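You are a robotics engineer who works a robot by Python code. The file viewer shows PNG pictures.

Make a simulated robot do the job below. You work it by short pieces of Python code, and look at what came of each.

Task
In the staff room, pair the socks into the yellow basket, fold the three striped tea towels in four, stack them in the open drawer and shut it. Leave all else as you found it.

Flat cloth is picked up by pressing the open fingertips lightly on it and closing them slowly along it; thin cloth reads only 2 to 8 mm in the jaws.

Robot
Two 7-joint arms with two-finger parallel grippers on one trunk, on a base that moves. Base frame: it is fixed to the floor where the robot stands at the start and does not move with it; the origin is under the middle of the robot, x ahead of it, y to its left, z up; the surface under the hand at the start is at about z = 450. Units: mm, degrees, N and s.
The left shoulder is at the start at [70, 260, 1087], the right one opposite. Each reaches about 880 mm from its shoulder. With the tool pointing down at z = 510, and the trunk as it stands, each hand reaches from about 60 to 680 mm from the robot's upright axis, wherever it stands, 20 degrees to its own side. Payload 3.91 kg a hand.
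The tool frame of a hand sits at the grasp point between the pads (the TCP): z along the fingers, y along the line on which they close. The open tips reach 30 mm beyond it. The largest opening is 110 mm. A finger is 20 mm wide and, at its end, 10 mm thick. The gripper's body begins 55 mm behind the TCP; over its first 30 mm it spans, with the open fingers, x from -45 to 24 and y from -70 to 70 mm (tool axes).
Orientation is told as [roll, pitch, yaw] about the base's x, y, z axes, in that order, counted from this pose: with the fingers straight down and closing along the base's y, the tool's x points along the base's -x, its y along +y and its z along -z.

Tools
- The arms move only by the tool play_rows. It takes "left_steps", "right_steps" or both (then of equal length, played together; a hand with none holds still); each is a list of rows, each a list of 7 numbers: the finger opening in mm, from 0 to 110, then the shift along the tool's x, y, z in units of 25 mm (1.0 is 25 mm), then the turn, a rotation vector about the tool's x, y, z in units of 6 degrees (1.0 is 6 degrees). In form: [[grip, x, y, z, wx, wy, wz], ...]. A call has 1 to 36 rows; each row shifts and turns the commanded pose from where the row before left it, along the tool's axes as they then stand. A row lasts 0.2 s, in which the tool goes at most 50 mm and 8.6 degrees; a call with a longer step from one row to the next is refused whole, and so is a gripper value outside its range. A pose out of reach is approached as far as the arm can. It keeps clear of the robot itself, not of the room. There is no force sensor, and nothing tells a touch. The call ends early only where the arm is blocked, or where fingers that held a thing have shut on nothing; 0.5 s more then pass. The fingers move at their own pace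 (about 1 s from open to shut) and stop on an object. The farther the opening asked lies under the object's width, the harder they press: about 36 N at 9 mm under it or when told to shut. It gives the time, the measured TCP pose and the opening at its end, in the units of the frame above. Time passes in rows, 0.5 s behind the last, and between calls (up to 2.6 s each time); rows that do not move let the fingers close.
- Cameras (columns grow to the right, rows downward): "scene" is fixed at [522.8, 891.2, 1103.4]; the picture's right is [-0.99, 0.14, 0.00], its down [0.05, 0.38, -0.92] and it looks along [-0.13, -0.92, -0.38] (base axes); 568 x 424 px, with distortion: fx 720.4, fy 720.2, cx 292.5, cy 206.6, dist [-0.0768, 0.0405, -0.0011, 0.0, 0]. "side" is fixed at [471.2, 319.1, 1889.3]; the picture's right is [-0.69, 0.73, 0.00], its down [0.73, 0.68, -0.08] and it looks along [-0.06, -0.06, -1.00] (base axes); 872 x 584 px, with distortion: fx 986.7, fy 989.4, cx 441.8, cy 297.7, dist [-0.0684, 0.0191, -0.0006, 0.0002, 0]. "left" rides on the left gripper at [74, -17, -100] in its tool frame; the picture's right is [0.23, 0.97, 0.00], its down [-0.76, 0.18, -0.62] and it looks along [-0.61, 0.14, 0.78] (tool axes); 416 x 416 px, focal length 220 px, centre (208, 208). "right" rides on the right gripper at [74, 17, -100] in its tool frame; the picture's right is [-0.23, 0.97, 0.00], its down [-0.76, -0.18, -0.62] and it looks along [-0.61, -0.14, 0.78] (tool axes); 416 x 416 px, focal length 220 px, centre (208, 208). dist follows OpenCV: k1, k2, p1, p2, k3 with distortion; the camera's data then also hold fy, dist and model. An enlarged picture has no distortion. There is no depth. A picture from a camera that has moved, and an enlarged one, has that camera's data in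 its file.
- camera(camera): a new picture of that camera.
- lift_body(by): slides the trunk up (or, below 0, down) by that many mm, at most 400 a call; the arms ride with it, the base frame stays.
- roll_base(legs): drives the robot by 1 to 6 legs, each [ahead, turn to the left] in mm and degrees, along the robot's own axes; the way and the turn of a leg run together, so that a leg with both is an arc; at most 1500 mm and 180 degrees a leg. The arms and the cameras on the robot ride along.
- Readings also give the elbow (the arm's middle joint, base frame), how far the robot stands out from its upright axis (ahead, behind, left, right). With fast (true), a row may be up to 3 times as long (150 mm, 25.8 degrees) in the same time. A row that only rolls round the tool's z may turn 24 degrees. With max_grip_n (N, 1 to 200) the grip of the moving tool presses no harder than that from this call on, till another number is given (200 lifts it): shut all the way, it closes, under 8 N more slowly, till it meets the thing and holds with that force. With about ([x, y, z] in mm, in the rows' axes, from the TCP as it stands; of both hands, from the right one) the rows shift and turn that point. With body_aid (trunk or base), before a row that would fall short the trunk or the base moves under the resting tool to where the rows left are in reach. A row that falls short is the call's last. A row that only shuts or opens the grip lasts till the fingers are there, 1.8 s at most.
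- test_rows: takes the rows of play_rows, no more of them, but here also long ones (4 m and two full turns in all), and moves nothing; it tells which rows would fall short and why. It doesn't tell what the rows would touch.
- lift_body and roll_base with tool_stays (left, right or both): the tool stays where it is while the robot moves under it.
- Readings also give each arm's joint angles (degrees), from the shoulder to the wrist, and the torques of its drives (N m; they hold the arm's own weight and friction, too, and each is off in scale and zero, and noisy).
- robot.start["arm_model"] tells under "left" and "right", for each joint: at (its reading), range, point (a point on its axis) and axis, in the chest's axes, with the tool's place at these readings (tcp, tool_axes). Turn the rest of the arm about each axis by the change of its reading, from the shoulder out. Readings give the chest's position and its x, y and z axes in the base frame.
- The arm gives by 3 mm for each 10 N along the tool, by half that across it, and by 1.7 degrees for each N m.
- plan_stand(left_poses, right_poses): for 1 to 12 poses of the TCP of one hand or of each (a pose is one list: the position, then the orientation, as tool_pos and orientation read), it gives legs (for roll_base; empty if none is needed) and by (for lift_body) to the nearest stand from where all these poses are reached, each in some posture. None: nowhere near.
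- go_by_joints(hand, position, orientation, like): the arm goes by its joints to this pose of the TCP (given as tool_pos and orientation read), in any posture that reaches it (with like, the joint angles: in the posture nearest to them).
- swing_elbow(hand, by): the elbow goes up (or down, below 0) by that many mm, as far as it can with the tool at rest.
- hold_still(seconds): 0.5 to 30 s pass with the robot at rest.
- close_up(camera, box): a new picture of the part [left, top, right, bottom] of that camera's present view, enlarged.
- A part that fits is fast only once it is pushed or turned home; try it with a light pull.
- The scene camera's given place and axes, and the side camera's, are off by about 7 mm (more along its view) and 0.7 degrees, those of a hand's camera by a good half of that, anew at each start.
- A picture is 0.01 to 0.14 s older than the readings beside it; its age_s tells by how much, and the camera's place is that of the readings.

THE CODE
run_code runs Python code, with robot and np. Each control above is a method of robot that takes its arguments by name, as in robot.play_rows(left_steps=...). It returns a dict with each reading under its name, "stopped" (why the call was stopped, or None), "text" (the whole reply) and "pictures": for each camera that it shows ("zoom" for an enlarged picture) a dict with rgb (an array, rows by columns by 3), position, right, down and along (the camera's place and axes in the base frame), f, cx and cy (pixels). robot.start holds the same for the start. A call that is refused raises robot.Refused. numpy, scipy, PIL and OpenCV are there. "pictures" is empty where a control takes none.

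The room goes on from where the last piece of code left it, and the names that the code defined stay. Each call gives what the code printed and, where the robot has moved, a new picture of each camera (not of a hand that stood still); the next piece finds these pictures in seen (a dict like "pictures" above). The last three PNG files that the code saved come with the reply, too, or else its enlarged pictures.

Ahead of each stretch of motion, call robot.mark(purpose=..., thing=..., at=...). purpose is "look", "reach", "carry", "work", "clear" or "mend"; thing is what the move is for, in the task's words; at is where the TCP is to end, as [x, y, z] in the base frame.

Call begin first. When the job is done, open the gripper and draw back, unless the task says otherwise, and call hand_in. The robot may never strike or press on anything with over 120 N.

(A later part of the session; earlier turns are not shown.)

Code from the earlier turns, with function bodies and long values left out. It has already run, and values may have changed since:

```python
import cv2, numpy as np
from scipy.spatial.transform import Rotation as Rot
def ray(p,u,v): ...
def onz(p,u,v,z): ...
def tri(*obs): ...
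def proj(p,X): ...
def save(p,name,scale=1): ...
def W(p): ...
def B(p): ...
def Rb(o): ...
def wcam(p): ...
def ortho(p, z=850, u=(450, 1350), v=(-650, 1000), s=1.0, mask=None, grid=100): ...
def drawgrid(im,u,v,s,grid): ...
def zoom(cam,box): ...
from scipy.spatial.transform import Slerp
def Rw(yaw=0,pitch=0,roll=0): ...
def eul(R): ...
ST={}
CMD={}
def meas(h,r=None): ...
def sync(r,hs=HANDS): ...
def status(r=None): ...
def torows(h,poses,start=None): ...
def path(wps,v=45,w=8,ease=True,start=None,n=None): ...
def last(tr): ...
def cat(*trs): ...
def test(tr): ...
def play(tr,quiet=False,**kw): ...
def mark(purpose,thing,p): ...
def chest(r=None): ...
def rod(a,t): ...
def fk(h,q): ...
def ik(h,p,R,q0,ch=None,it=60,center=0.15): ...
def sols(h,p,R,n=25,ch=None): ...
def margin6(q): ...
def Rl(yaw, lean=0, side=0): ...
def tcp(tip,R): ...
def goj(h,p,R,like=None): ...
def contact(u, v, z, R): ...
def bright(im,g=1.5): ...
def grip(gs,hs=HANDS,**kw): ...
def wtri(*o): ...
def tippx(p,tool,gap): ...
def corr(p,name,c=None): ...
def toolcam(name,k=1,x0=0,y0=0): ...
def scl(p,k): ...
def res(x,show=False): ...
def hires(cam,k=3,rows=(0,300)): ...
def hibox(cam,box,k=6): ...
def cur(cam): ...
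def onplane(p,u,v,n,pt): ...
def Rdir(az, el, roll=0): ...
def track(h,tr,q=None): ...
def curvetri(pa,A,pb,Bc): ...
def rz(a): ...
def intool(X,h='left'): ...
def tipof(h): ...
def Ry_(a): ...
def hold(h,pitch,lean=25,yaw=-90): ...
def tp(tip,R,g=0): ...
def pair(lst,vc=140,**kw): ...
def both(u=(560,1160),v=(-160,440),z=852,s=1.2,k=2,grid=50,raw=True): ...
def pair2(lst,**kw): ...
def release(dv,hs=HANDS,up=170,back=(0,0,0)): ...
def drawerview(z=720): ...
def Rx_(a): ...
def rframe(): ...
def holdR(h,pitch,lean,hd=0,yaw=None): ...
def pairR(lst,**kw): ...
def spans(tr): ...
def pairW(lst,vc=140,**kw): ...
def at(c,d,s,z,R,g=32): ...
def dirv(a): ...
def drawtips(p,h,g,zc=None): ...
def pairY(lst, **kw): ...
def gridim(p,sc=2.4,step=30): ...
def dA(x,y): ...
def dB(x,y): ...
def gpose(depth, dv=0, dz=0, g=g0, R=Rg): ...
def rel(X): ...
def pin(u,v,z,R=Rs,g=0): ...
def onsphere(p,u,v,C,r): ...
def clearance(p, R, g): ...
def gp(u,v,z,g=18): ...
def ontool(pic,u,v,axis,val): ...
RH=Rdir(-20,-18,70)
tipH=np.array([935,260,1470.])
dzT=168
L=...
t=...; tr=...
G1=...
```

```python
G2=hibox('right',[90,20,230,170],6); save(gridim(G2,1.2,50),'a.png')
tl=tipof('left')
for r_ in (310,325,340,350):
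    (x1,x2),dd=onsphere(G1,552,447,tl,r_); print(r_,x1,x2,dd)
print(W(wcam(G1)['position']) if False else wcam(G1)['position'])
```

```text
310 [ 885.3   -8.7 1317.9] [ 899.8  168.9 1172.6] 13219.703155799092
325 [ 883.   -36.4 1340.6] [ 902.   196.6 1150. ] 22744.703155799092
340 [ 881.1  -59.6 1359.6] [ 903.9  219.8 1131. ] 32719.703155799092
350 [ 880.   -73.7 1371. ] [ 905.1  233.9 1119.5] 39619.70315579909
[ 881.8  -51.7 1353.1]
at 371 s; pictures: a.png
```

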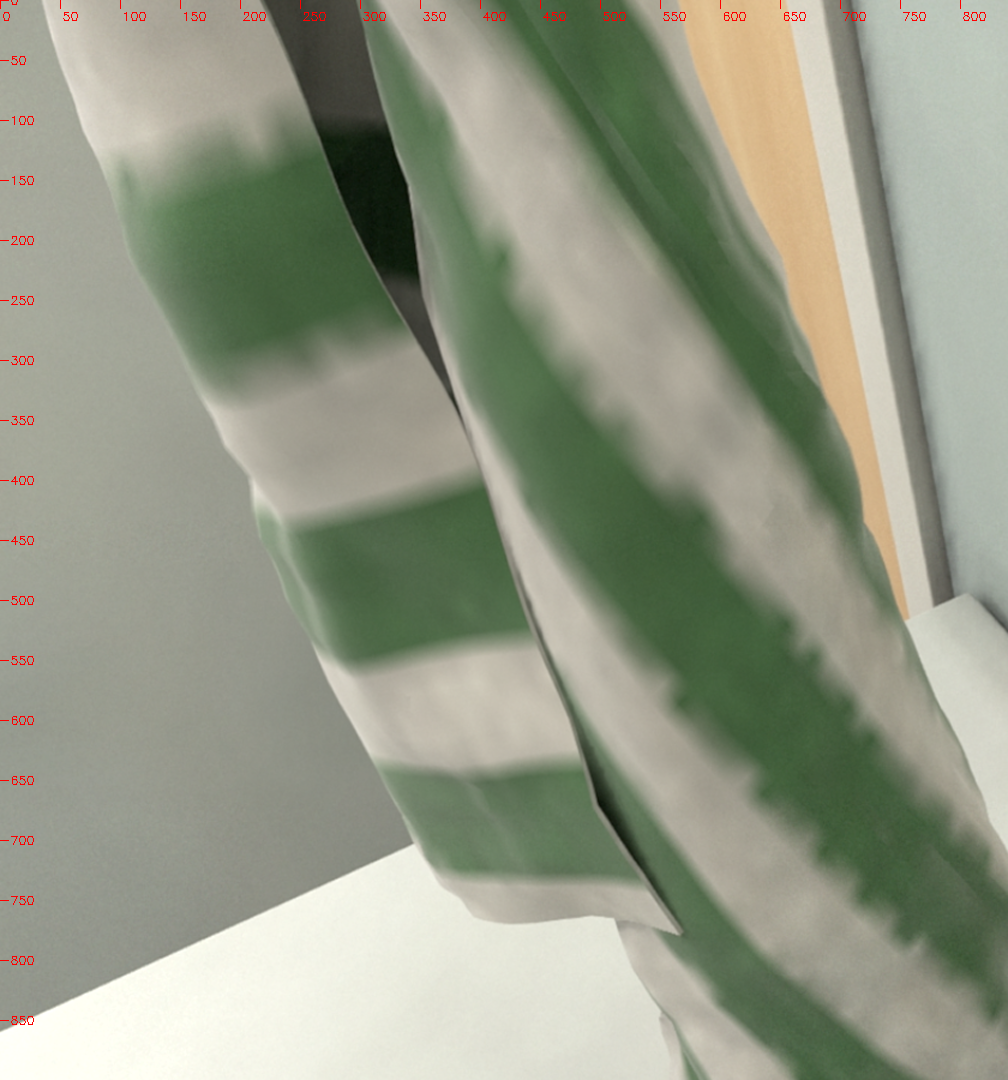

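```python
z0=1131
for dz,a_,b_ in ((0,(568,778),(400,766)),(14,(535,738),(372,730)),(37,(482,635),(315,640)),(59,(445,530),(290,560)),(82,(402,395),(235,438)),(104,(335,275),(180,335)),(127,(262,115),(110,160))):
    print(W(onz(G2,*a_,z0+dz)).round(0),W(onz(G2,*b_,z0+dz)).round(0))
cW=W(onz(G2,568,778,z0))
for da in (-60,-75,-90):
    R2=rz(da)@CMD['left'][1]; tip2=np.array([930,225,1490.])
    tr=path({'left':[tp(tip2,R2)]},v=10,w=5); t=test(tr); print(da,track('left',tr)[-1], tip2+rz(da)@(cW-tl))
```

```text
[ 904.  218. 1131.] [ 866.  251. 1131.]
[ 901.  220. 1145.] [ 864.  250. 1145.]
[ 899.  233. 1168.] [ 862.  260. 1168.]
[ 901.  242. 1190.] [ 866.  258. 1190.]
[ 905.  258. 1213.] [ 867.  271. 1213.]
[ 902.  270. 1235.] [ 867.  273. 1235.]
[ 902.  294. 1258.] [ 870.  305. 1258.]
TEST n=13: every row is in reach
-60 (array([ 110.3,   47.6,  -81.5,  102.9,  -30.8,   30.7, -149.2]), np.float64(4.251300433655628e-13), np.float64(22.844836067780847), array([ 709.5,  659.9, 1485.2])) [ 879.9  230.8 1153.6]
TEST n=16: every row is in reach
-75 (array([ 115. ,   42.9,  -94.6,   90.8,  -18.9,   52.2, -153.6]), np.float64(3.492879978946353e-13), np.float64(18.382959715839235), array([ 722.1,  636.2, 1508. ])) [ 883.1  243.6 1153.6]
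TEST n=19: every row is in reach
-90 (array([ 116.8,   35.2, -107.5,   77.4,    4.4,   72.9, -146.2]), np.float64(7.35003022319744e-13), np.float64(25.783030159276166), array([ 746.3,  595.4, 1523. ])) [ 889.5  255.1 1153.6]
at 371 s; pictures: scene, side
```

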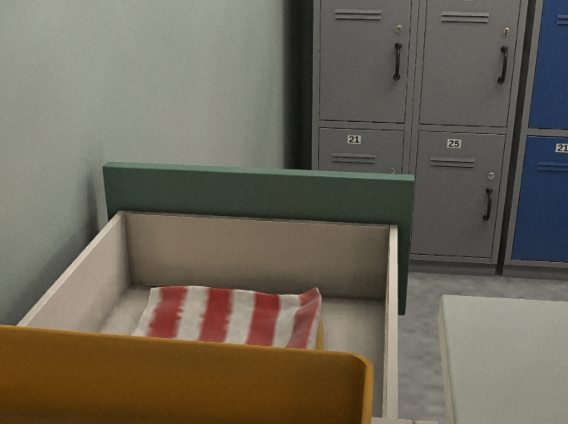

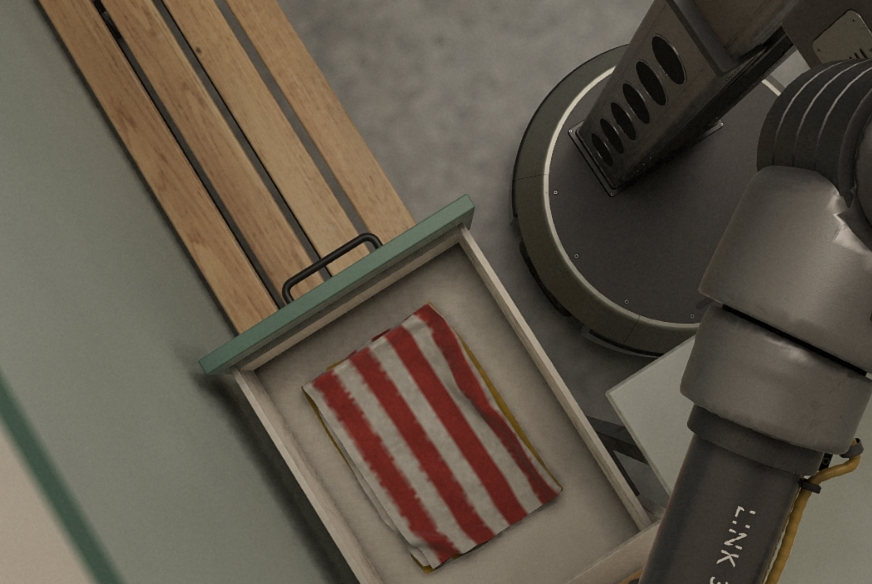

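```python
RH1=CMD['left'][1]; tl1=tipof('left')
R2=rz(-58)@RH1; tip2=np.array([965,240,1488.])
tr=path({'left':[tp(tip2,R2)]},v=10,w=5); t=test(tr)
if 'every row' in t['text']:
    mark('work','green striped tea towel',tr['left'][-1][0]); play(tr); ST['r']=robot.hold_still(seconds=2)
    G3=hibox('right',[60,0,300,260],4); save(gridim(G3,1.0,50),'a.png')
```

```text
TEST n=13: every row is in reach
left pos [ 958.4  268.  1498. ] ypr [ 18.2  18.7 -71.1] gap 1.8 err [-0.7  0.1  0.7] q [110.3, 46.6, -83.3, 96.8, -31.1, 33.0, -152.3]
right pos [ 890.5   18.2 1251.4] ypr [-107.7   72.     0.7] gap 43.8 err [-0.6 -0.4  0.5] q [71.3, 56.5, -74.3, 122.9, -24.2, 2.8, -100.2]
t 373.6 stopped None
at 376 s; pictures: scene, left, side, a.png
```

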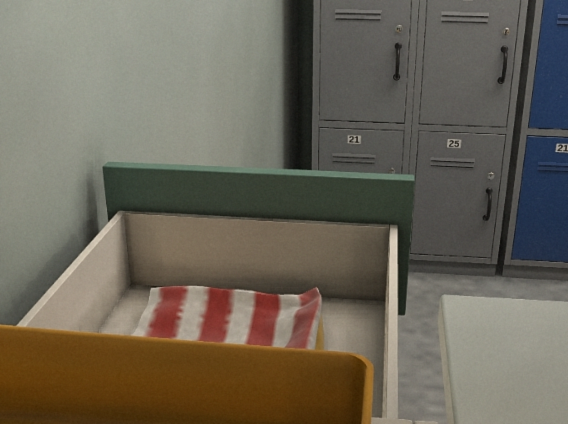

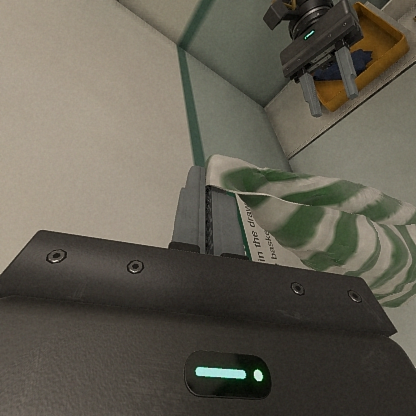

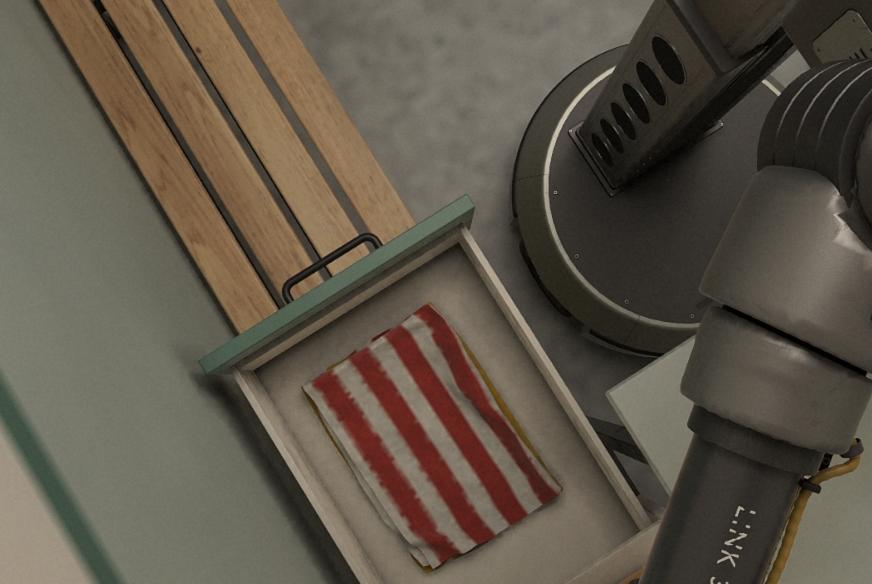

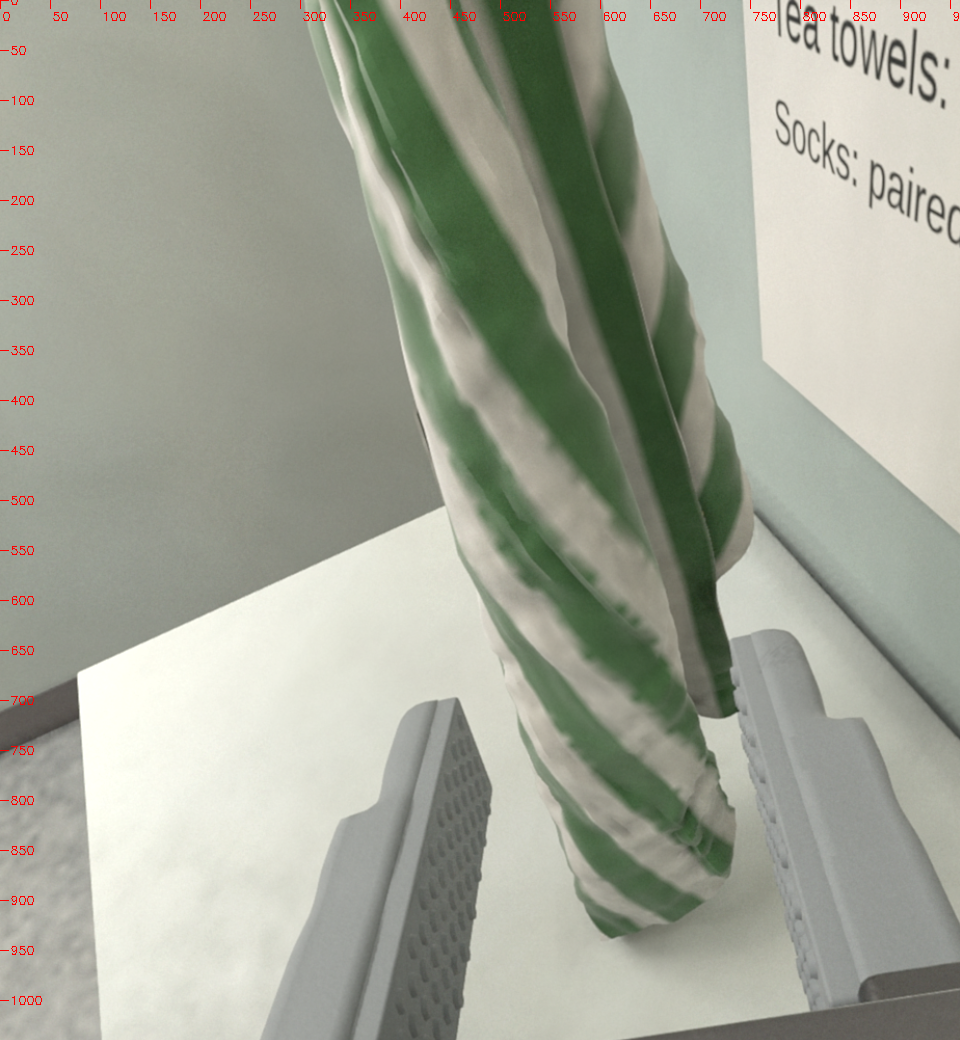

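```python
G4=hibox('right',[140,60,200,150],6); save(gridim(G4,2,30),'a.png')
tl2=tipof('left')
def ray2(pic,u,v,M=None,t0=None,t1=None):
    o,d=ray(pic,u,v); o2=W(o); d2=W(o+d)-o2
    if M is not None: o2=t1+M@(o2-t0); d2=M@d2
    return o2,d2
def tri2(*rays):
    A=np.zeros((3,3)); b=np.zeros(3)
    for o,d in rays: M=np.eye(3)-np.outer(d,d); A+=M; b+=M@o
    X=np.linalg.solve(A,b); return X.round(1),[round(float(np.linalg.norm(np.cross(X-o,d))),1) for o,d in rays]
for uv in ((415,410),(428,450),(440,485)):
    print(tri2(ray2(G2,568,778,rz(-58),tl1,tl2),ray2(G3,*uv)))
print(tri2(ray2(G1,697,724,rz(-58),tl1,tl2),ray2(G3,610,937)))
```

```text
(array([ 896.1,  236. , 1186.8]), [14.4, 14.4])
(array([ 898.3,  236.9, 1177.2]), [8.6, 8.6])
(array([ 900.1,  237.2, 1168.7]), [3.1, 3.1])
(array([889.1, 202.4, 871.9]), [1.3, 1.3])
at 376 s; pictures: a.png
```

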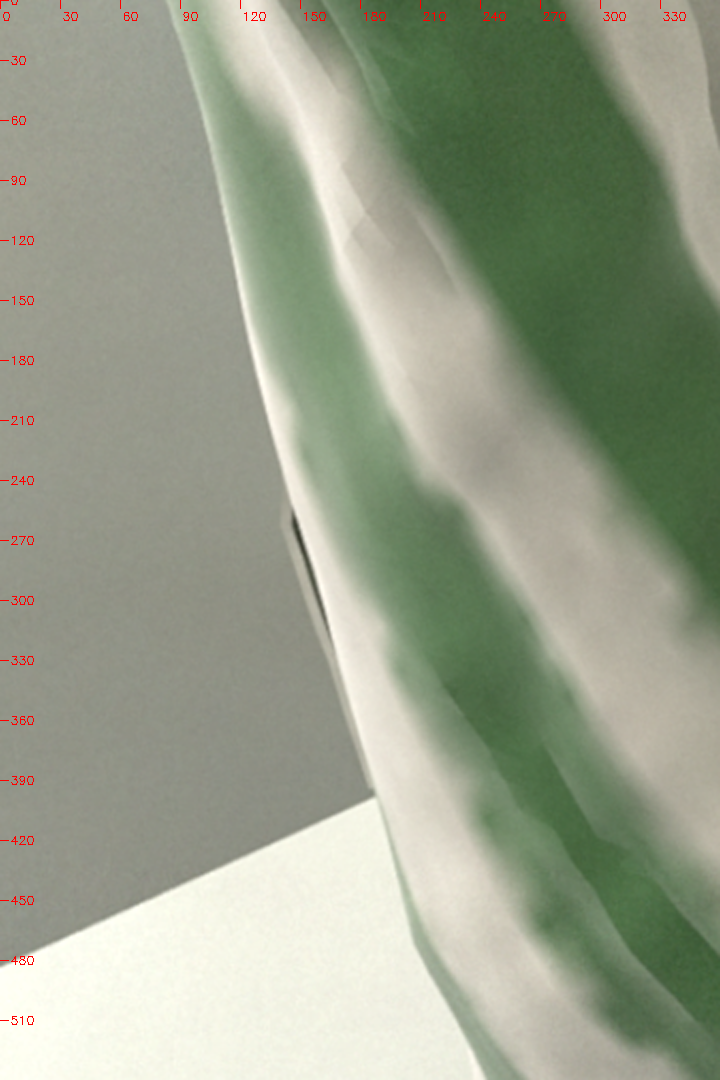

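```python
cW=np.array([901,237,1163.])
for az,el in ((52,-15),(55,-20),(60,-20)):
    Rq=Rdir(az,el,0); tipq=cW+[0,0,22]-Rq[:,2]*60+rz(az)@np.array([0,12,0])
    tr=path({'right':[tp(tipq,Rq,36)]},v=35,w=6); t=test(tr); o=track('right',tr); print(az,el,o[-1])
    if 'every row' in t['text']: break
if 'every row' in t['text']:
    mark('reach','green striped tea towel (second corner)',tcp(cW+[0,0,15],Rq)); play(tr)
    G5=hibox('right',[110,10,310,230],5); save(gridim(G5,1.0,50),'a.png')
```

```text
TEST n=6: every row is in reach
52 -15 (array([  52.4,   27.6,  -72.6,  133.4,  -13.6,  -54.8, -111.5]), np.float64(1.5183619051708056e-13), np.float64(10.613838409621707), array([ 737.3, -267.8, 1178.8]))
left pos [ 957.9  268.1 1498.1] ypr [ 18.4  18.7 -71.1] gap 1.8 err [-1.1  0.2  0.8] q [110.2, 46.6, -83.3, 96.9, -31.1, 32.8, -152.2]
right pos [ 836.8  175.5 1208.6] ypr [-129.    75.    -1.4] gap 35.7 err [-1.2 -0.4  0.3] q [55.2, 28.5, -76.6, 133.6, -10.2, -54.4, -110.9]
t 377.3 stopped None
at 378 s; pictures: scene, right, side, a.png
```

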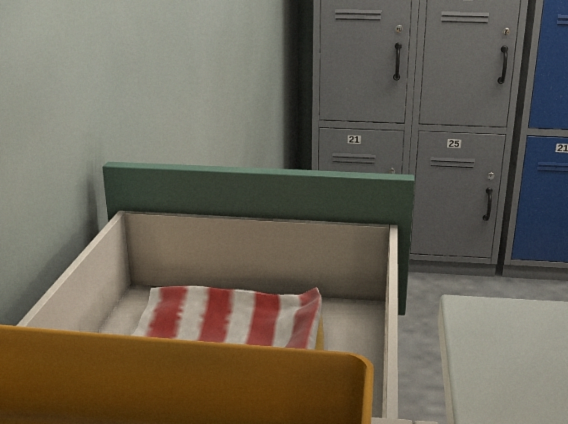

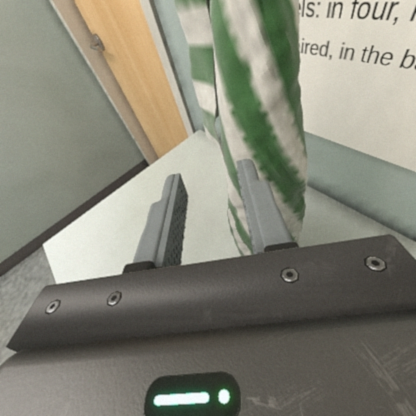

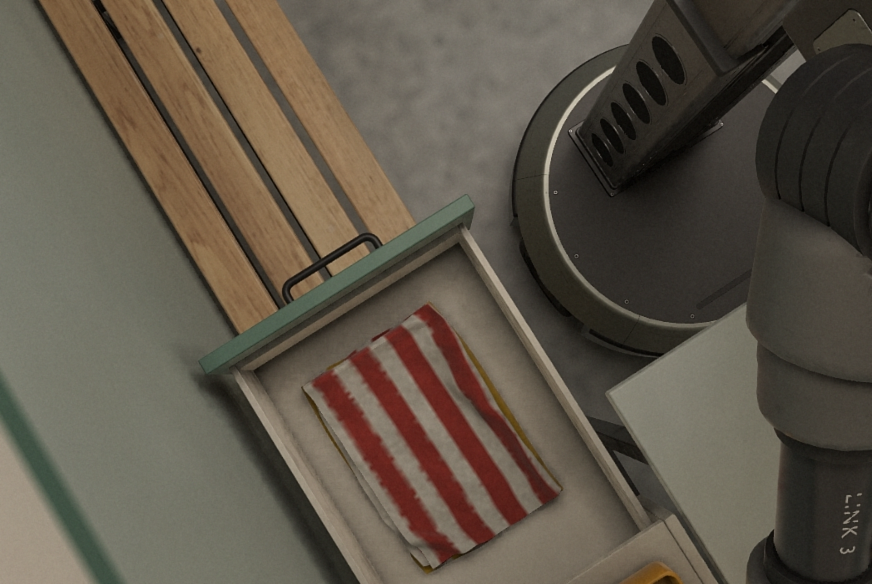

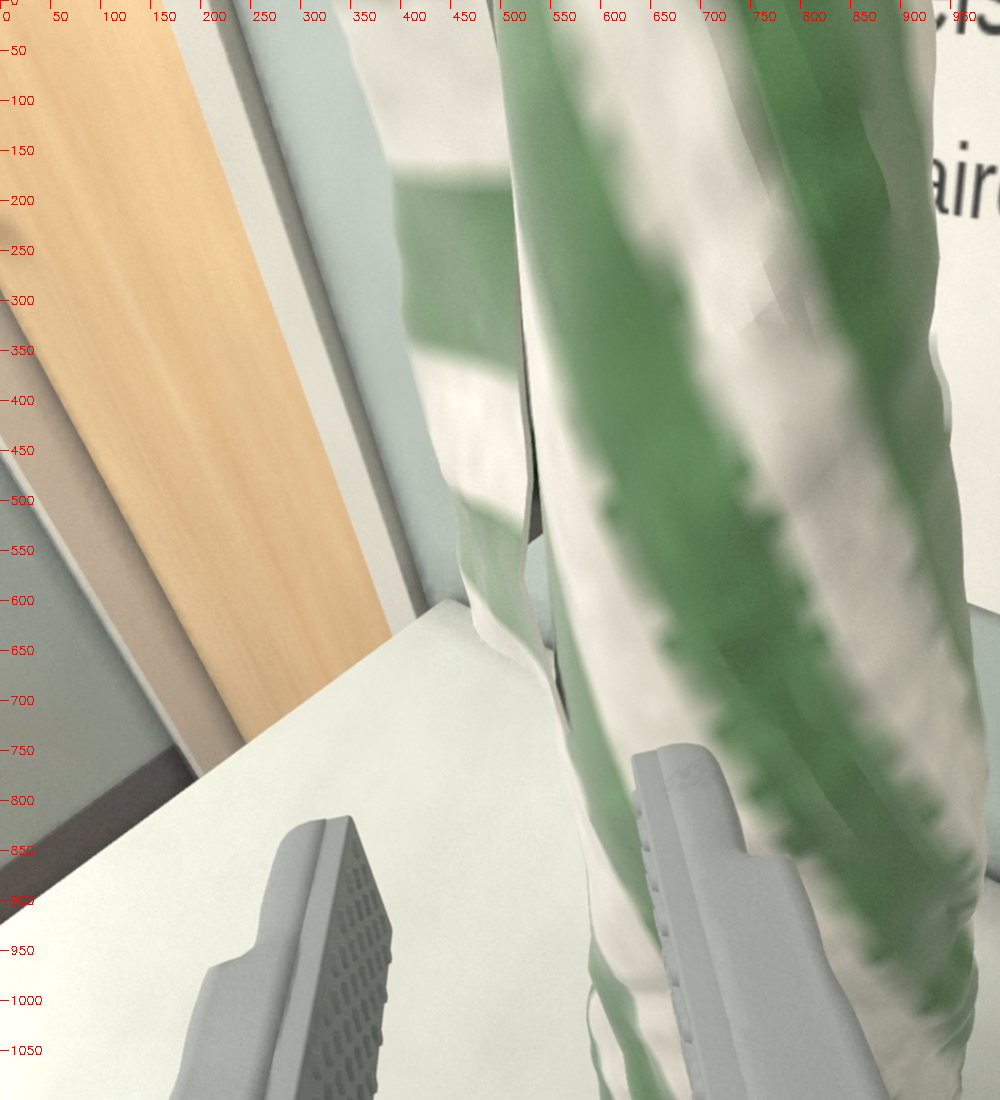

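```python
M=rz(-58)
for n,a_,b_ in (('corner',(568,778),(570,730)),('15/16',(535,738),(550,680)),('14/15',(482,635),(528,527)),('13/14',(445,530),(520,378)),('12/13',(402,395),(512,180)),
                ('curl16',(398,765),(480,640)),('curl15/16',(372,730),(465,580)),('curl14/15',(315,640),(455,490)),('curl13/14',(290,560),(408,345))):
    X,e=tri2(ray2(G2,*a_,M,tl1,tl2),ray2(G5,*b_)); print(n,X,e,intool(X,'right').round(1))
# body fold: stripe jags seen in both
for n,a_,b_ in (('jag',(563,585),(665,640)),('jag2',(410,215),(660,265)),('jag3',(570,415),(745,465)),('jag4',(655,545),(815,640))):
    X,e=tri2(ray2(G2,*a_,M,tl1,tl2),ray2(G5,*b_)); print(n,X,e,intool(X,'right').round(1))
# silhouette of the fold: tangent rays of view 2 (G3) and this one, level by level
def atz(r,z): o,d=r; return o+d*(z-o[2])/d[2]
sil3=[(352,150),(385,270),(405,370),(425,440),(447,510),(458,555),(480,600)]
sil5=[(497,20),(512,200),(527,350),(540,490),(555,650),(575,760),(590,880)]
for z in (1230,1200,1180,1160,1140):
    P3=np.array([atz(ray2(G3,*u),z) for u in sil3]); P5=np.array([atz(ray2(G5,*u),z) for u in sil5])
    print(z,[p[:2].round().tolist() for p in P3],[p[:2].round().tolist() for p in P5])
```

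```text
corner [ 894.7  233.9 1170.8] [0.6, 0.6] [-15.3  10.4  88.6]
15/16 [ 896.2  238.5 1180.6] [0.5, 0.5] [-4.7  8.7 90.5]
14/15 [ 903.   244.7 1204.4] [0.1, 0.1] [20.6 10.2 93.1]
13/14 [ 908.6  246.2 1226. ] [0.2, 0.2] [42.7 13.6 91.9]
12/13 [ 914.7  247.  1250.3] [0.7, 0.7] [67.4 17.8 89.8]
curl16 [ 915.8  289.3 1156.2] [1.5, 1.5] [-14.9  -6.6 147.2]
curl15/16 [ 918.5  293.4 1167.2] [0.3, 0.3] [ -3.   -7.1 149.1]
curl14/15 [ 929.1  303.2 1183.7] [3.5, 3.5] [ 16.7  -4.8 158.6]
curl13/14 [ 918.6  291.  1217.1] [0.4, 0.4] [ 44.8  -5.8 134.4]
jag [ 905.   219.3 1203.2] [10.3, 10.3] [14.7 27.3 75.1]
jag2 [ 925.1  233.  1257. ] [19.5, 19.5] [72.7 34.5 83.5]
jag3 [ 918.7  212.8 1228.7] [11.9, 11.9] [40.3 41.9 71.6]
jag4 [ 917.1  200.8 1202.7] [10.3, 10.3] [12.5 48.2 68.2]
1230 [[929.0, 377.0], [913.0, 266.0], [902.0, 202.0], [897.0, 166.0], [894.0, 134.0], [891.0, 117.0], [891.0, 100.0]] [[1019.0, 374.0], [947.0, 289.0], [909.0, 244.0], [884.0, 215.0], [863.0, 190.0], [852.0, 175.0], [842.0, 163.0]]
1200 [[941.0, 481.0], [921.0, 343.0], [907.0, 264.0], [901.0, 218.0], [897.0, 179.0], [893.0, 158.0], [893.0, 137.0]] [[1104.0, 479.0], [1003.0, 360.0], [951.0, 298.0], [916.0, 257.0], [887.0, 222.0], [872.0, 202.0], [857.0, 185.0]]
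1180 [[949.0, 551.0], [926.0, 395.0], [911.0, 305.0], [904.0, 254.0], [899.0, 210.0], [895.0, 186.0], [894.0, 162.0]] [[1161.0, 549.0], [1040.0, 408.0], [979.0, 334.0], [937.0, 285.0], [902.0, 244.0], [884.0, 220.0], [867.0, 199.0]]
1160 [[956.0, 620.0], [931.0, 447.0], [914.0, 347.0], [906.0, 289.0], [901.0, 240.0], [896.0, 213.0], [896.0, 186.0]] [[1217.0, 619.0], [1078.0, 456.0], [1006.0, 370.0], [959.0, 314.0], [918.0, 266.0], [897.0, 238.0], [878.0, 214.0]]
1140 [[964.0, 690.0], [937.0, 498.0], [917.0, 388.0], [909.0, 324.0], [902.0, 270.0], [898.0, 240.0], [897.0, 211.0]] [[1274.0, 689.0], [1116.0, 503.0], [1034.0, 406.0], [980.0, 342.0], [934.0, 287.0], [910.0, 256.0], [888.0, 228.0]]
at 378 s; pictures: none, as the robot has not moved
```

```python
e_u=np.array([np.cos(np.radians(69)),np.sin(np.radians(69)),0]); e_n=np.array([e_u[1],-e_u[0],0])
cW=np.array([894.7,233.9,1170.8])
def Rfrom(zdir,ydir,camside):
    z=np.array(zdir,float); z/=np.linalg.norm(z); y=np.array(ydir,float); y-=z*(y@z); y/=np.linalg.norm(y); x=np.cross(y,z)
    if x@np.array(camside)<0: x,y=-x,-y
    return np.stack([x,y,z],1)
for az,el in ((-5,42),(10,40),(25,38)):
  for side,nm in ((-e_u,'cam right'),(e_u,'cam left')):
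    zd=[np.cos(np.radians(az))*np.cos(np.radians(el)),np.sin(np.radians(az))*np.cos(np.radians(el)),np.sin(np.radians(el))]
    Rq=Rfrom(zd,e_n,side); tipq=cW+e_u*25+[0,0,8]
    tr=path({'right':[tp(tipq-Rq[:,2]*55,Rq,32),tp(tipq,Rq,32)]},v=30,w=8); o=track('right',tr)
    print(az,el,nm,Rq[:,0].round(2),Rq[:,1].round(2),o[-1][0].round(),round(o[-1][1]),round(min(x[2] for x in o)),o[-1][3].round()); test(tr)
```

```text
-5 42 cam right [-0.3 -0.9  0.3] [ 0.6 -0.5 -0.7] [  12.  -23.  -52.   61.   59.   48. -117.] 51 0 [ 543.   51. 1057.]
TEST n=15: right hand would fall short: row 10, 11, 12, 13, 14, 15 (row 10: the arm would meet the robot's body; short by 4.0 mm and 7.0 degrees; the last pose is in reach with the trunk moved by -600.0 mm; with body_aid the robot looks for a place from which the rows are in reach)
-5 42 cam left [ 0.3  0.9 -0.3] [-0.6  0.5  0.7] [  71.  -23. -139.   69.  -28. -115. -138.] 162 0 [ 768.   48. 1252.]
TEST n=21: right hand would fall short: row 3, 4, 5, 6, 7, 8, 9, 10, 11, 12, 13, 14, 15, 16, 17, 18, 19 (row 3: joint 7 at its end (1 is at the shoulder); short by 7.0 mm and 4.0 degrees; the last pose is in reach with the trunk moved by -450.0 mm; with body_aid the robot looks for a place from which the rows are in reach)
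10 40 cam right [-0.3 -0.8  0.5] [ 0.6 -0.6 -0.6] [  17.  -15.  -66.   73.   59.   31. -130.] 0 8 [ 568.    3. 1044.]
TEST n=13: right hand would fall short: row 10, 11 (row 10: the arm would meet the robot's body; short by 3.0 mm and 5.0 degrees; the last pose is in reach with the trunk moved by -100.0 mm; with body_aid the robot looks for a place from which the rows are in reach)
10 40 cam left [ 0.3  0.8 -0.5] [-0.6  0.6  0.6] [ -66.  -23. -147.    2.   84. -115. -172.] 1334 0 [ 131.   42. 1269.]
TEST n=22: right hand would fall short: row 4, 5, 6, 7, 8, 9, 10, 11, 12, 13, 14, 15, 16, 17, 18, 19, 20 (row 4: joint 7 at its end (1 is at the shoulder); short by 10.0 mm and 8.0 degrees; the last pose is in reach with the trunk moved by -150.0 mm; with body_aid the robot looks for a place from which the rows are in reach)
25 38 cam right [-0.3 -0.7  0.7] [ 0.7 -0.7 -0.4] [  22.   -4.  -75.   82.   56.   20. -137.] 0 12 [ 605.  -63. 1041.]
TEST n=11: every row is in reach
25 38 cam left [ 0.3  0.7 -0.7] [-0.7  0.7  0.4] [ -62.  -23. -147.    2.   84. -115. -172.] 1337 0 [ 139.   42. 1249.]
TEST n=23: right hand would fall short: row 4, 5, 6, 7, 8, 9, 10, 11, 12, 13, 14, 15, 16, 17, 18, 19, 20, 21 (row 4: joint 7 at its end (1 is at the shoulder); short by 8.0 mm and 7.0 degrees; another posture of the arm reaches the last pose; with body_aid the robot looks for a place from which the rows are in reach)
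at 378 s; pictures: scene, side
```

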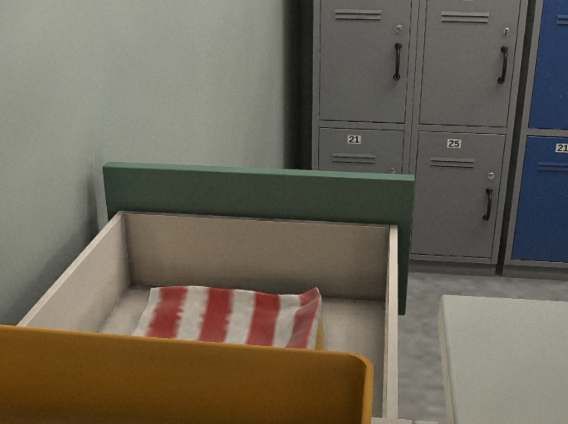

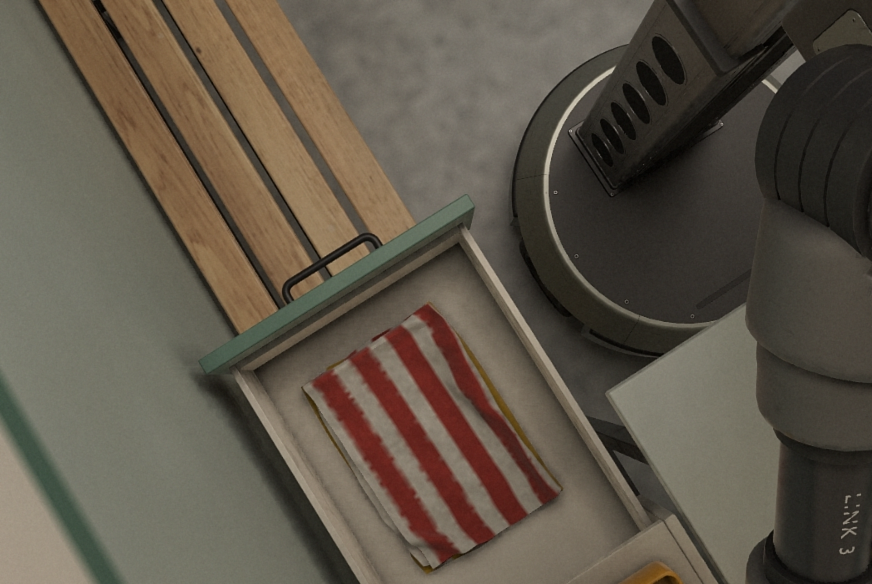

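```python
az,el=24,38
zd=[np.cos(np.radians(az))*np.cos(np.radians(el)),np.sin(np.radians(az))*np.cos(np.radians(el)),np.sin(np.radians(el))]
Rq=Rfrom(zd,e_n,-e_u); yin=Rq[:,1]*np.sign(Rq[:,1]@e_n)
def fp(s,h,n,g=32): return tp(cW+e_u*s+[0,0,h]+e_n*n-yin*g/2,Rq,g)
Rmid=Slerp([0,1],Rot.from_matrix([CMD['right'][1],Rq]))(0.55).as_matrix()
tr=path({'right':[tp([848,235,1168],Rmid,32),fp(22,-28,-16)]},v=20,w=7)
t=test(cat(tr,path({'right':[fp(30,-22,13),fp(34,8,13)]},v=10,start=last(tr))))
if 'every row' in t['text']:
    play(tr); G6=hibox('right',[100,30,320,250],5); save(gridim(G6,0.95,50),'a.png')
```

```text
TEST n=19: every row is in reach
left pos [ 958.1  268.4 1498.1] ypr [ 18.4  18.7 -71.1] gap 1.8 err [-1.   0.5  0.8] q [110.3, 46.6, -83.2, 96.8, -31.1, 32.9, -152.2]
right pos [ 854.1  261.1 1132.6] ypr [  69.3   42.  -146.2] gap 31.8 err [-1.7  0.2  1.7] q [20.3, -6.4, -79.2, 76.7, 61.7, 23.8, -133.8]
t 381.4 stopped None
at 382 s; pictures: scene, right, side, a.png
```

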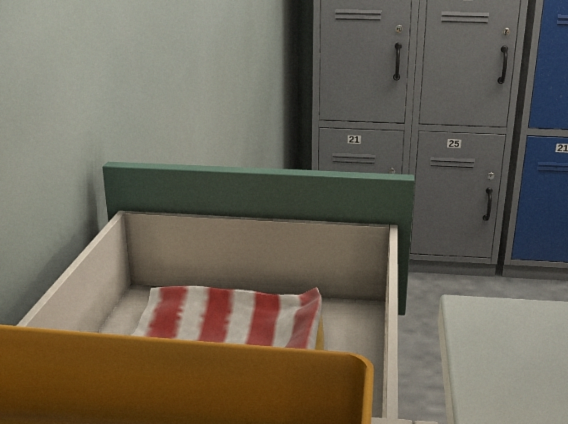

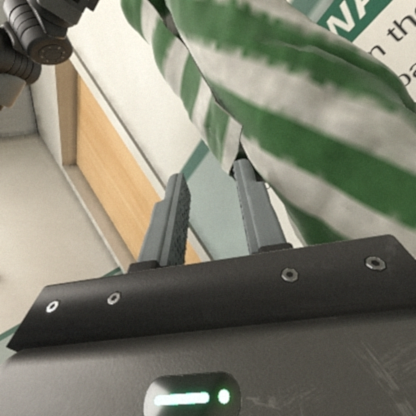

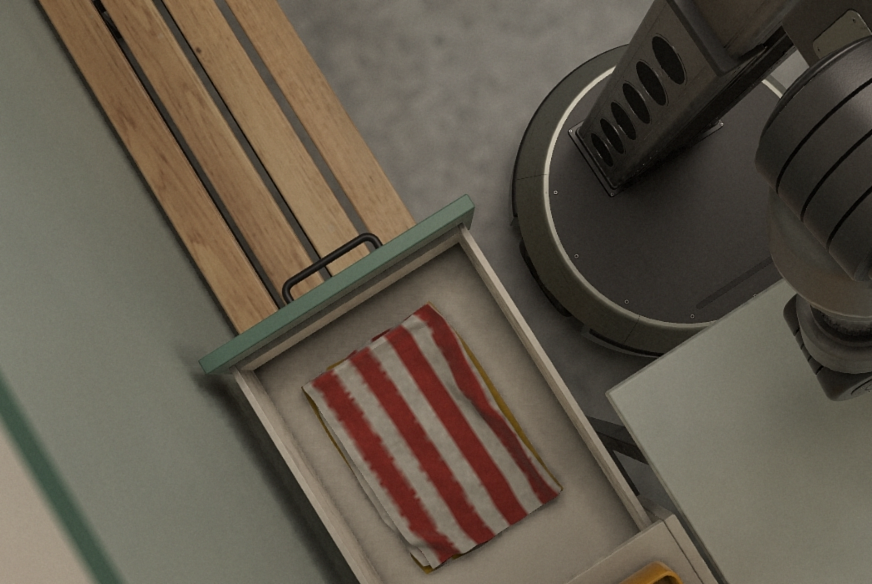

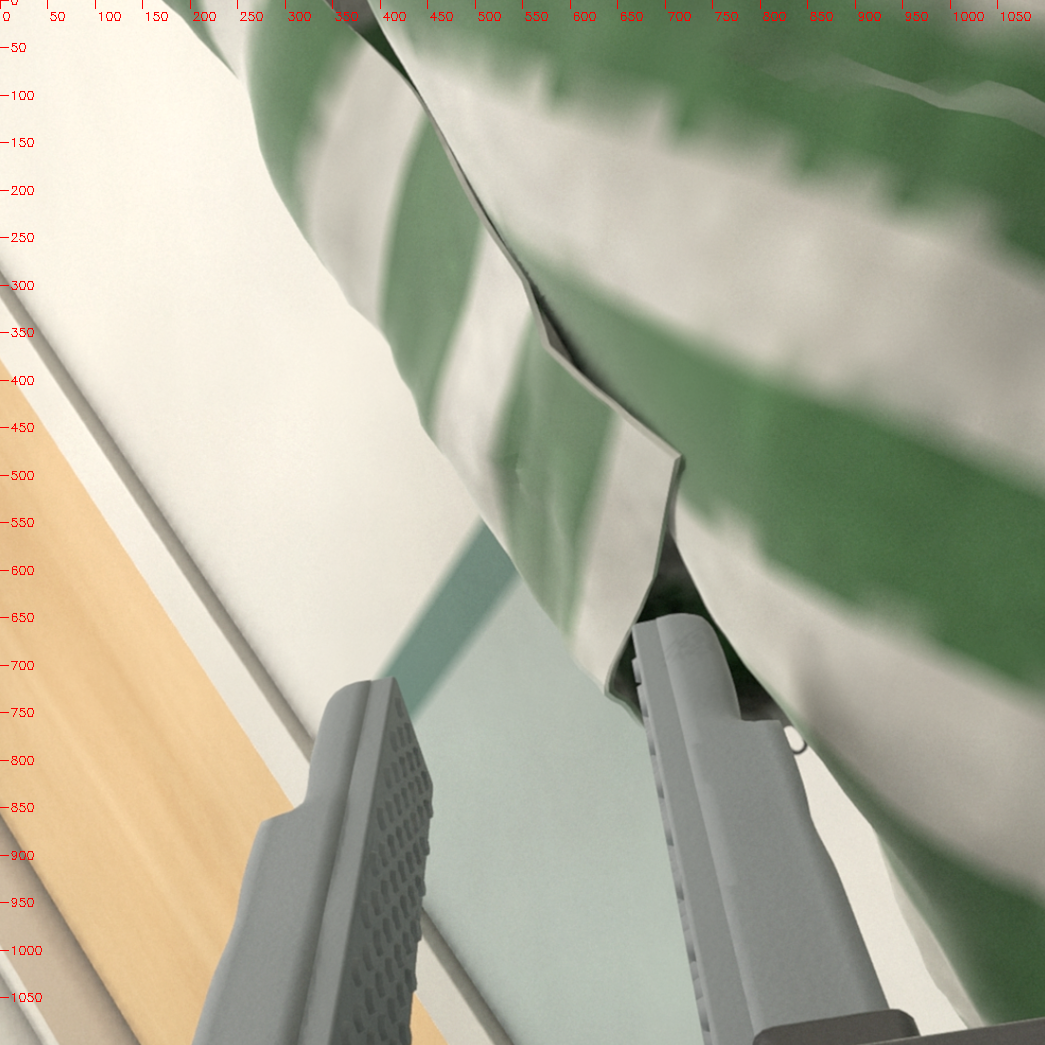

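```python
def snh(X): d=np.array(X)-cW; return np.array([d@e_u,d[2],d@e_n]).round(1)
for n,a_,b_ in (('corner',(570,730),(717,480)),('15/16',(550,680),(648,427)),('14/15',(528,527),(563,325)),('curl16',(480,640),(638,730))):
    X,e=tri2(ray2(G5,*a_),ray2(G6,*b_)); print(n,X,e,snh(X))
def onS(pic,u,v,s): o,d=ray2(pic,u,v); return o+d*(s-(o-cW)@e_u)/(d@e_u)
for uv in ((706,560),(750,645),(850,765),(920,865)): print('fold',uv,[snh(onS(G6,*uv,s)).tolist() for s in (-10,0,10)])
for uv in ((704,540),(688,605),(662,660),(638,730),(675,762),(840,780)): print('edge',uv,[snh(onS(G6,*uv,s)).tolist() for s in (15,30,45,60,75)])
im=np.ascontiguousarray(G6['rgb']).astype(np.uint8).copy(); q=wcam(G6)
def drawfinger(im,pose,col):
    p,R,g=pose
    for sg in (1,-1):
        pts=np.array([p+R@np.array([x,sg*y,z]) for z in (30,-10) for x,y in ((-10,g/2),(10,g/2),(10,g/2+(10 if z>0 else 15)),(-10,g/2+(10 if z>0 else 15)))]); uv=np.round(proj(q,pts)[0]).astype(np.int32)
        cv2.polylines(im,[uv[:4]],True,col,1)
        for i in range(4): cv2.line(im,tuple(int(a) for a in uv[i]),tuple(int(a) for a in uv[i+4]),col,1)
drawfinger(im,fp(32,-24,11),(255,0,0)); drawfinger(im,fp(36,6,12),(0,0,255)); save(im[300:1000,350:1100],'a.png',1.3)
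```

```text
corner [ 898.7  240.7 1165.3] [0.8, 0.8] [ 7.8 -5.5  1.3]
15/16 [ 897.9  243.1 1177. ] [1.3, 1.3] [ 9.7  6.2 -0.3]
14/15 [ 905.7  249.7 1201.3] [0.8, 0.8] [18.7 30.5  4.6]
curl16 [ 915.4  290.8 1154. ] [0.9, 0.9] [ 60.5 -16.8  -1.1]
fold (706, 560) [[-10.0, -20.4, -20.9], [0.0, -16.9, -13.8], [10.0, -13.3, -6.7]]
fold (750, 645) [[-10.0, -30.7, -22.7], [0.0, -28.3, -15.8], [10.0, -25.8, -8.9]]
fold (850, 765) [[-10.0, -46.8, -21.6], [0.0, -46.0, -14.6], [10.0, -45.3, -7.5]]
fold (920, 865) [[-10.0, -59.1, -22.0], [-0.0, -59.6, -15.0], [10.0, -60.1, -8.0]]
edge (704, 540) [[15.0, -9.0, -1.5], [30.0, -3.4, 9.4], [45.0, 2.2, 20.3], [60.0, 7.8, 31.1], [75.0, 13.4, 42.0]]
edge (688, 605) [[15.0, -15.8, -9.4], [30.0, -11.1, 0.5], [45.0, -6.3, 10.3], [60.0, -1.6, 20.2], [75.0, 3.2, 30.1]]
edge (662, 660) [[15.0, -20.6, -17.3], [30.0, -16.4, -8.4], [45.0, -12.2, 0.5], [60.0, -8.1, 9.4], [75.0, -3.9, 18.3]]
edge (638, 730) [[15.0, -26.9, -25.9], [30.0, -23.5, -18.1], [45.0, -20.1, -10.2], [60.0, -16.7, -2.4], [75.0, -13.4, 5.5]]
edge (675, 762) [[15.0, -32.8, -24.3], [30.0, -30.1, -16.3], [45.0, -27.5, -8.2], [60.0, -24.8, -0.2], [75.0, -22.2, 7.9]]
edge (840, 780) [[15.0, -45.8, -6.6], [30.0, -44.8, 3.7], [45.0, -43.7, 13.9], [60.0, -42.7, 24.2], [75.0, -41.7, 34.4]]
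at 382 s; pictures: a.png
```

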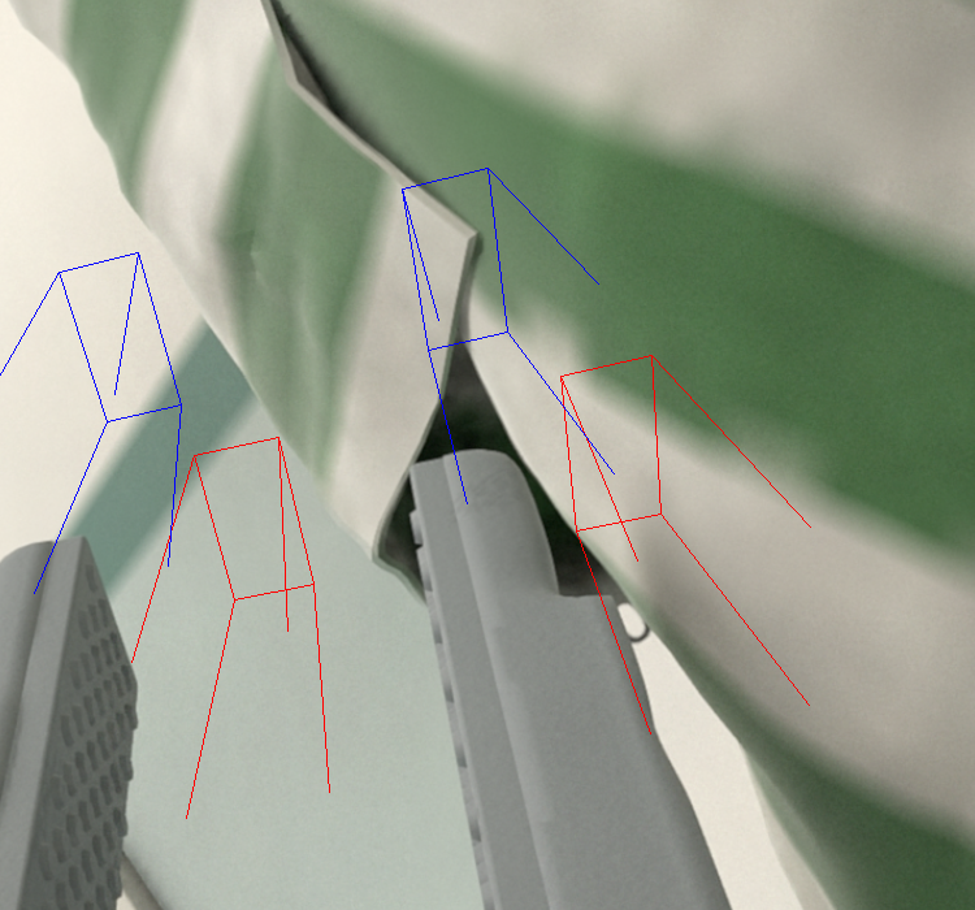

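```python
tr=path({'right':[fp(42,-33,-3),fp(49,-26,8),fp(49,-3,9)]},v=[12,9,7],w=7); t=test(tr)
if 'every row' in t['text']:
    play(tr); G7=hibox('right',[120,50,320,250],5); save(drawtips(G7,'right',32),'a.png')
```

```text
TEST n=8: right hand would fall short: row 3 (row 3: the arm would meet the robot's body; short by 8.0 mm and 0.0 degrees; another posture of the arm reaches the last pose; with body_aid the robot looks for a place from which the rows are in reach)
at 382 s; pictures: scene, side
```

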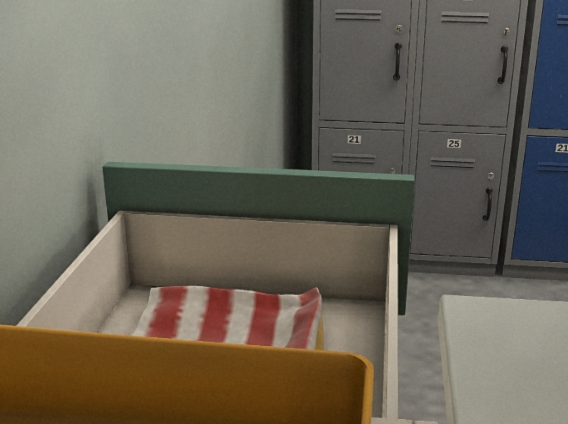

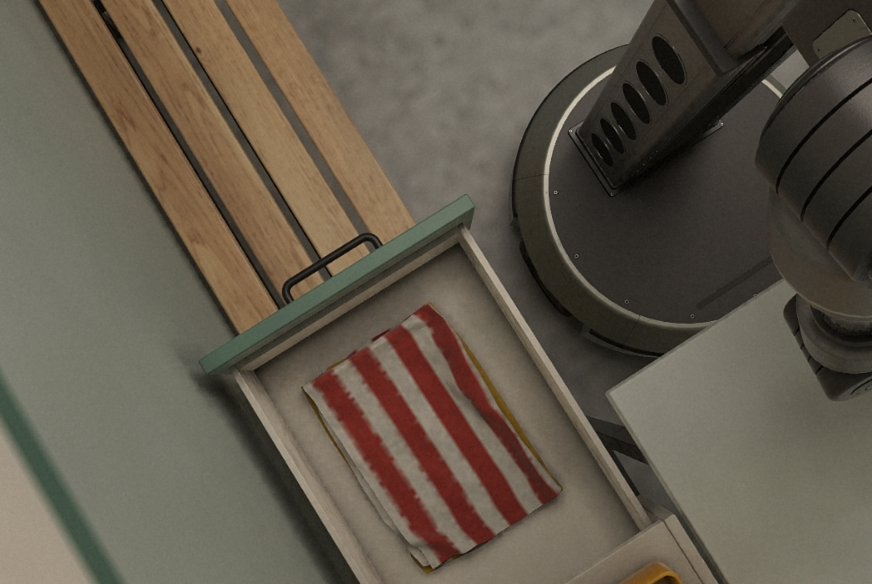

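```python
Rq0=Rq
for az,el in ((27,40),(30,42),(27,44),(30,38),(33,40)):
    zd=[np.cos(np.radians(az))*np.cos(np.radians(el)),np.sin(np.radians(az))*np.cos(np.radians(el)),np.sin(np.radians(el))]
    Rq=Rfrom(zd,e_n,-e_u); yin=Rq[:,1]*np.sign(Rq[:,1]@e_n)
    tr=path({'right':[fp(42,-33,-3),fp(49,-26,8),fp(49,-3,9)]},v=[12,9,7],w=7); print(az,el,np.degrees(np.arcsin(Rq[:,2]@e_n))); t=test(tr)
    if 'every row' in t['text']: break
```

```text
27 40 30.83608798445909
TEST n=8: every row is in reach
at 382 s; pictures: scene, side
```

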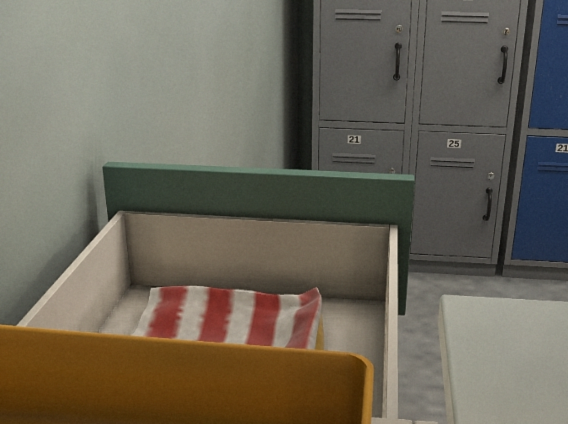

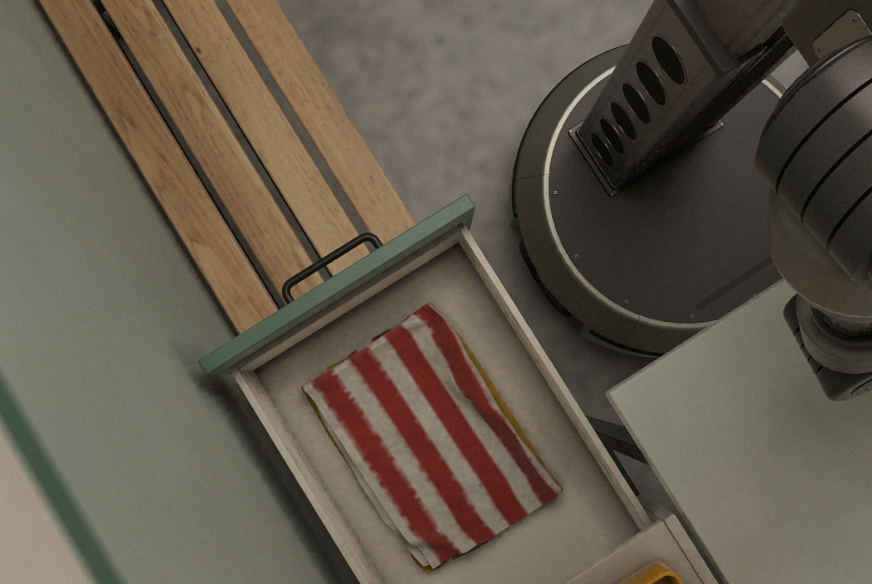

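```python
def zdir(az,el): return [np.cos(np.radians(az))*np.cos(np.radians(el)),np.sin(np.radians(az))*np.cos(np.radians(el)),np.sin(np.radians(el))]
cW_old,e_u_old,e_n_old,tl_old=cW.copy(),e_u.copy(),e_n.copy(),CMD['left'][0]+30*CMD['left'][1][:,2]
for da,cnew in ((30,(885,130)),(30,(900,130)),(25,(900,140))):
    Mz=rz(da); cW=np.array([*cnew,cW_old[2]]); e_u=Mz@e_u_old; e_n=Mz@e_n_old
    Rq=Rfrom(zdir(8+da,42),e_n,-e_u); yin=Rq[:,1]*np.sign(Rq[:,1]@e_n)
    tlN=cW+Mz@(tl_old-cW_old)
    tr=path({'left':[tp(tlN,Mz@CMD['left'][1])],'right':[fp(34,-36,-22)]},v=11,w=4)
    tr2=path({'left':[(None,)]*3,'right':[fp(42,-33,-3),fp(47,-27,9),fp(47,-2,13)]},v=[12,9,7],w=7,start=last(tr))
    t=test(cat(tr,tr2)); print(da,tlN,np.degrees(np.arcsin(Rq[:,2]@e_n)),track('right',cat(tr,tr2))[-1][0].round(),track('left',tr)[-1][0].round())
    p,R,g=tr2['right'][-1]; print([snh(p+R@np.array([x,70*np.sign(R[:,1]@e_n),-55])).tolist() for x in (-45,24)])
    if 'every row' in t['text']: break
if 'every row' in t['text']:
    mark('reach','green striped tea towel (second corner)',tr2['right'][-1][0]); play(tr); ST['r']=robot.hold_still(seconds=2)
    G7=hibox('right',[100,30,320,250],5); im=gridim(G7,1,50); q=wcam(G7)
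    for s_,h_,n_ in ((7.8,-5.5,1.3),(9.7,6.2,-0.3),(18.7,30.5,4.6),(60.5,-16.8,-1.1)):
        u,v=proj(q,(cW+e_u*s_+[0,0,h_]+e_n*n_)[None])[0][0]; cv2.drawMarker(im,(int(u),int(v)),(255,0,0),cv2.MARKER_CROSS,14,1)
    save(im,'a.png')
```

```text
TEST n=20: every row is in reach
30 [ 942.8  170.4 1488. ] 40.53927291193308 [  19.   12.  -69.   95.   42.   27. -109.] [ 117.   38.  -81.  120.  -45.  -16. -119.]
[[39.4, -111.1, -1.2], [-21.4, -78.4, -1.2]]
left pos [ 923.   192.2 1498.3] ypr [ 48.2  18.9 -70.9] gap 1.8 err [-0.8  0.5  1. ] q [119.5, 38.2, -84.3, 120.3, -43.0, -15.3, -118.2]
right pos [ 826.2  149.3 1124.6] ypr [  99.    28.1 -139.6] gap 31.8 err [-1.4 -0.1  0.7] q [19.4, 15.0, -79.7, 93.8, 55.1, 30.6, -104.7]
t 385.2 stopped None
at 388 s; pictures: scene, right, left, side, a.png
```

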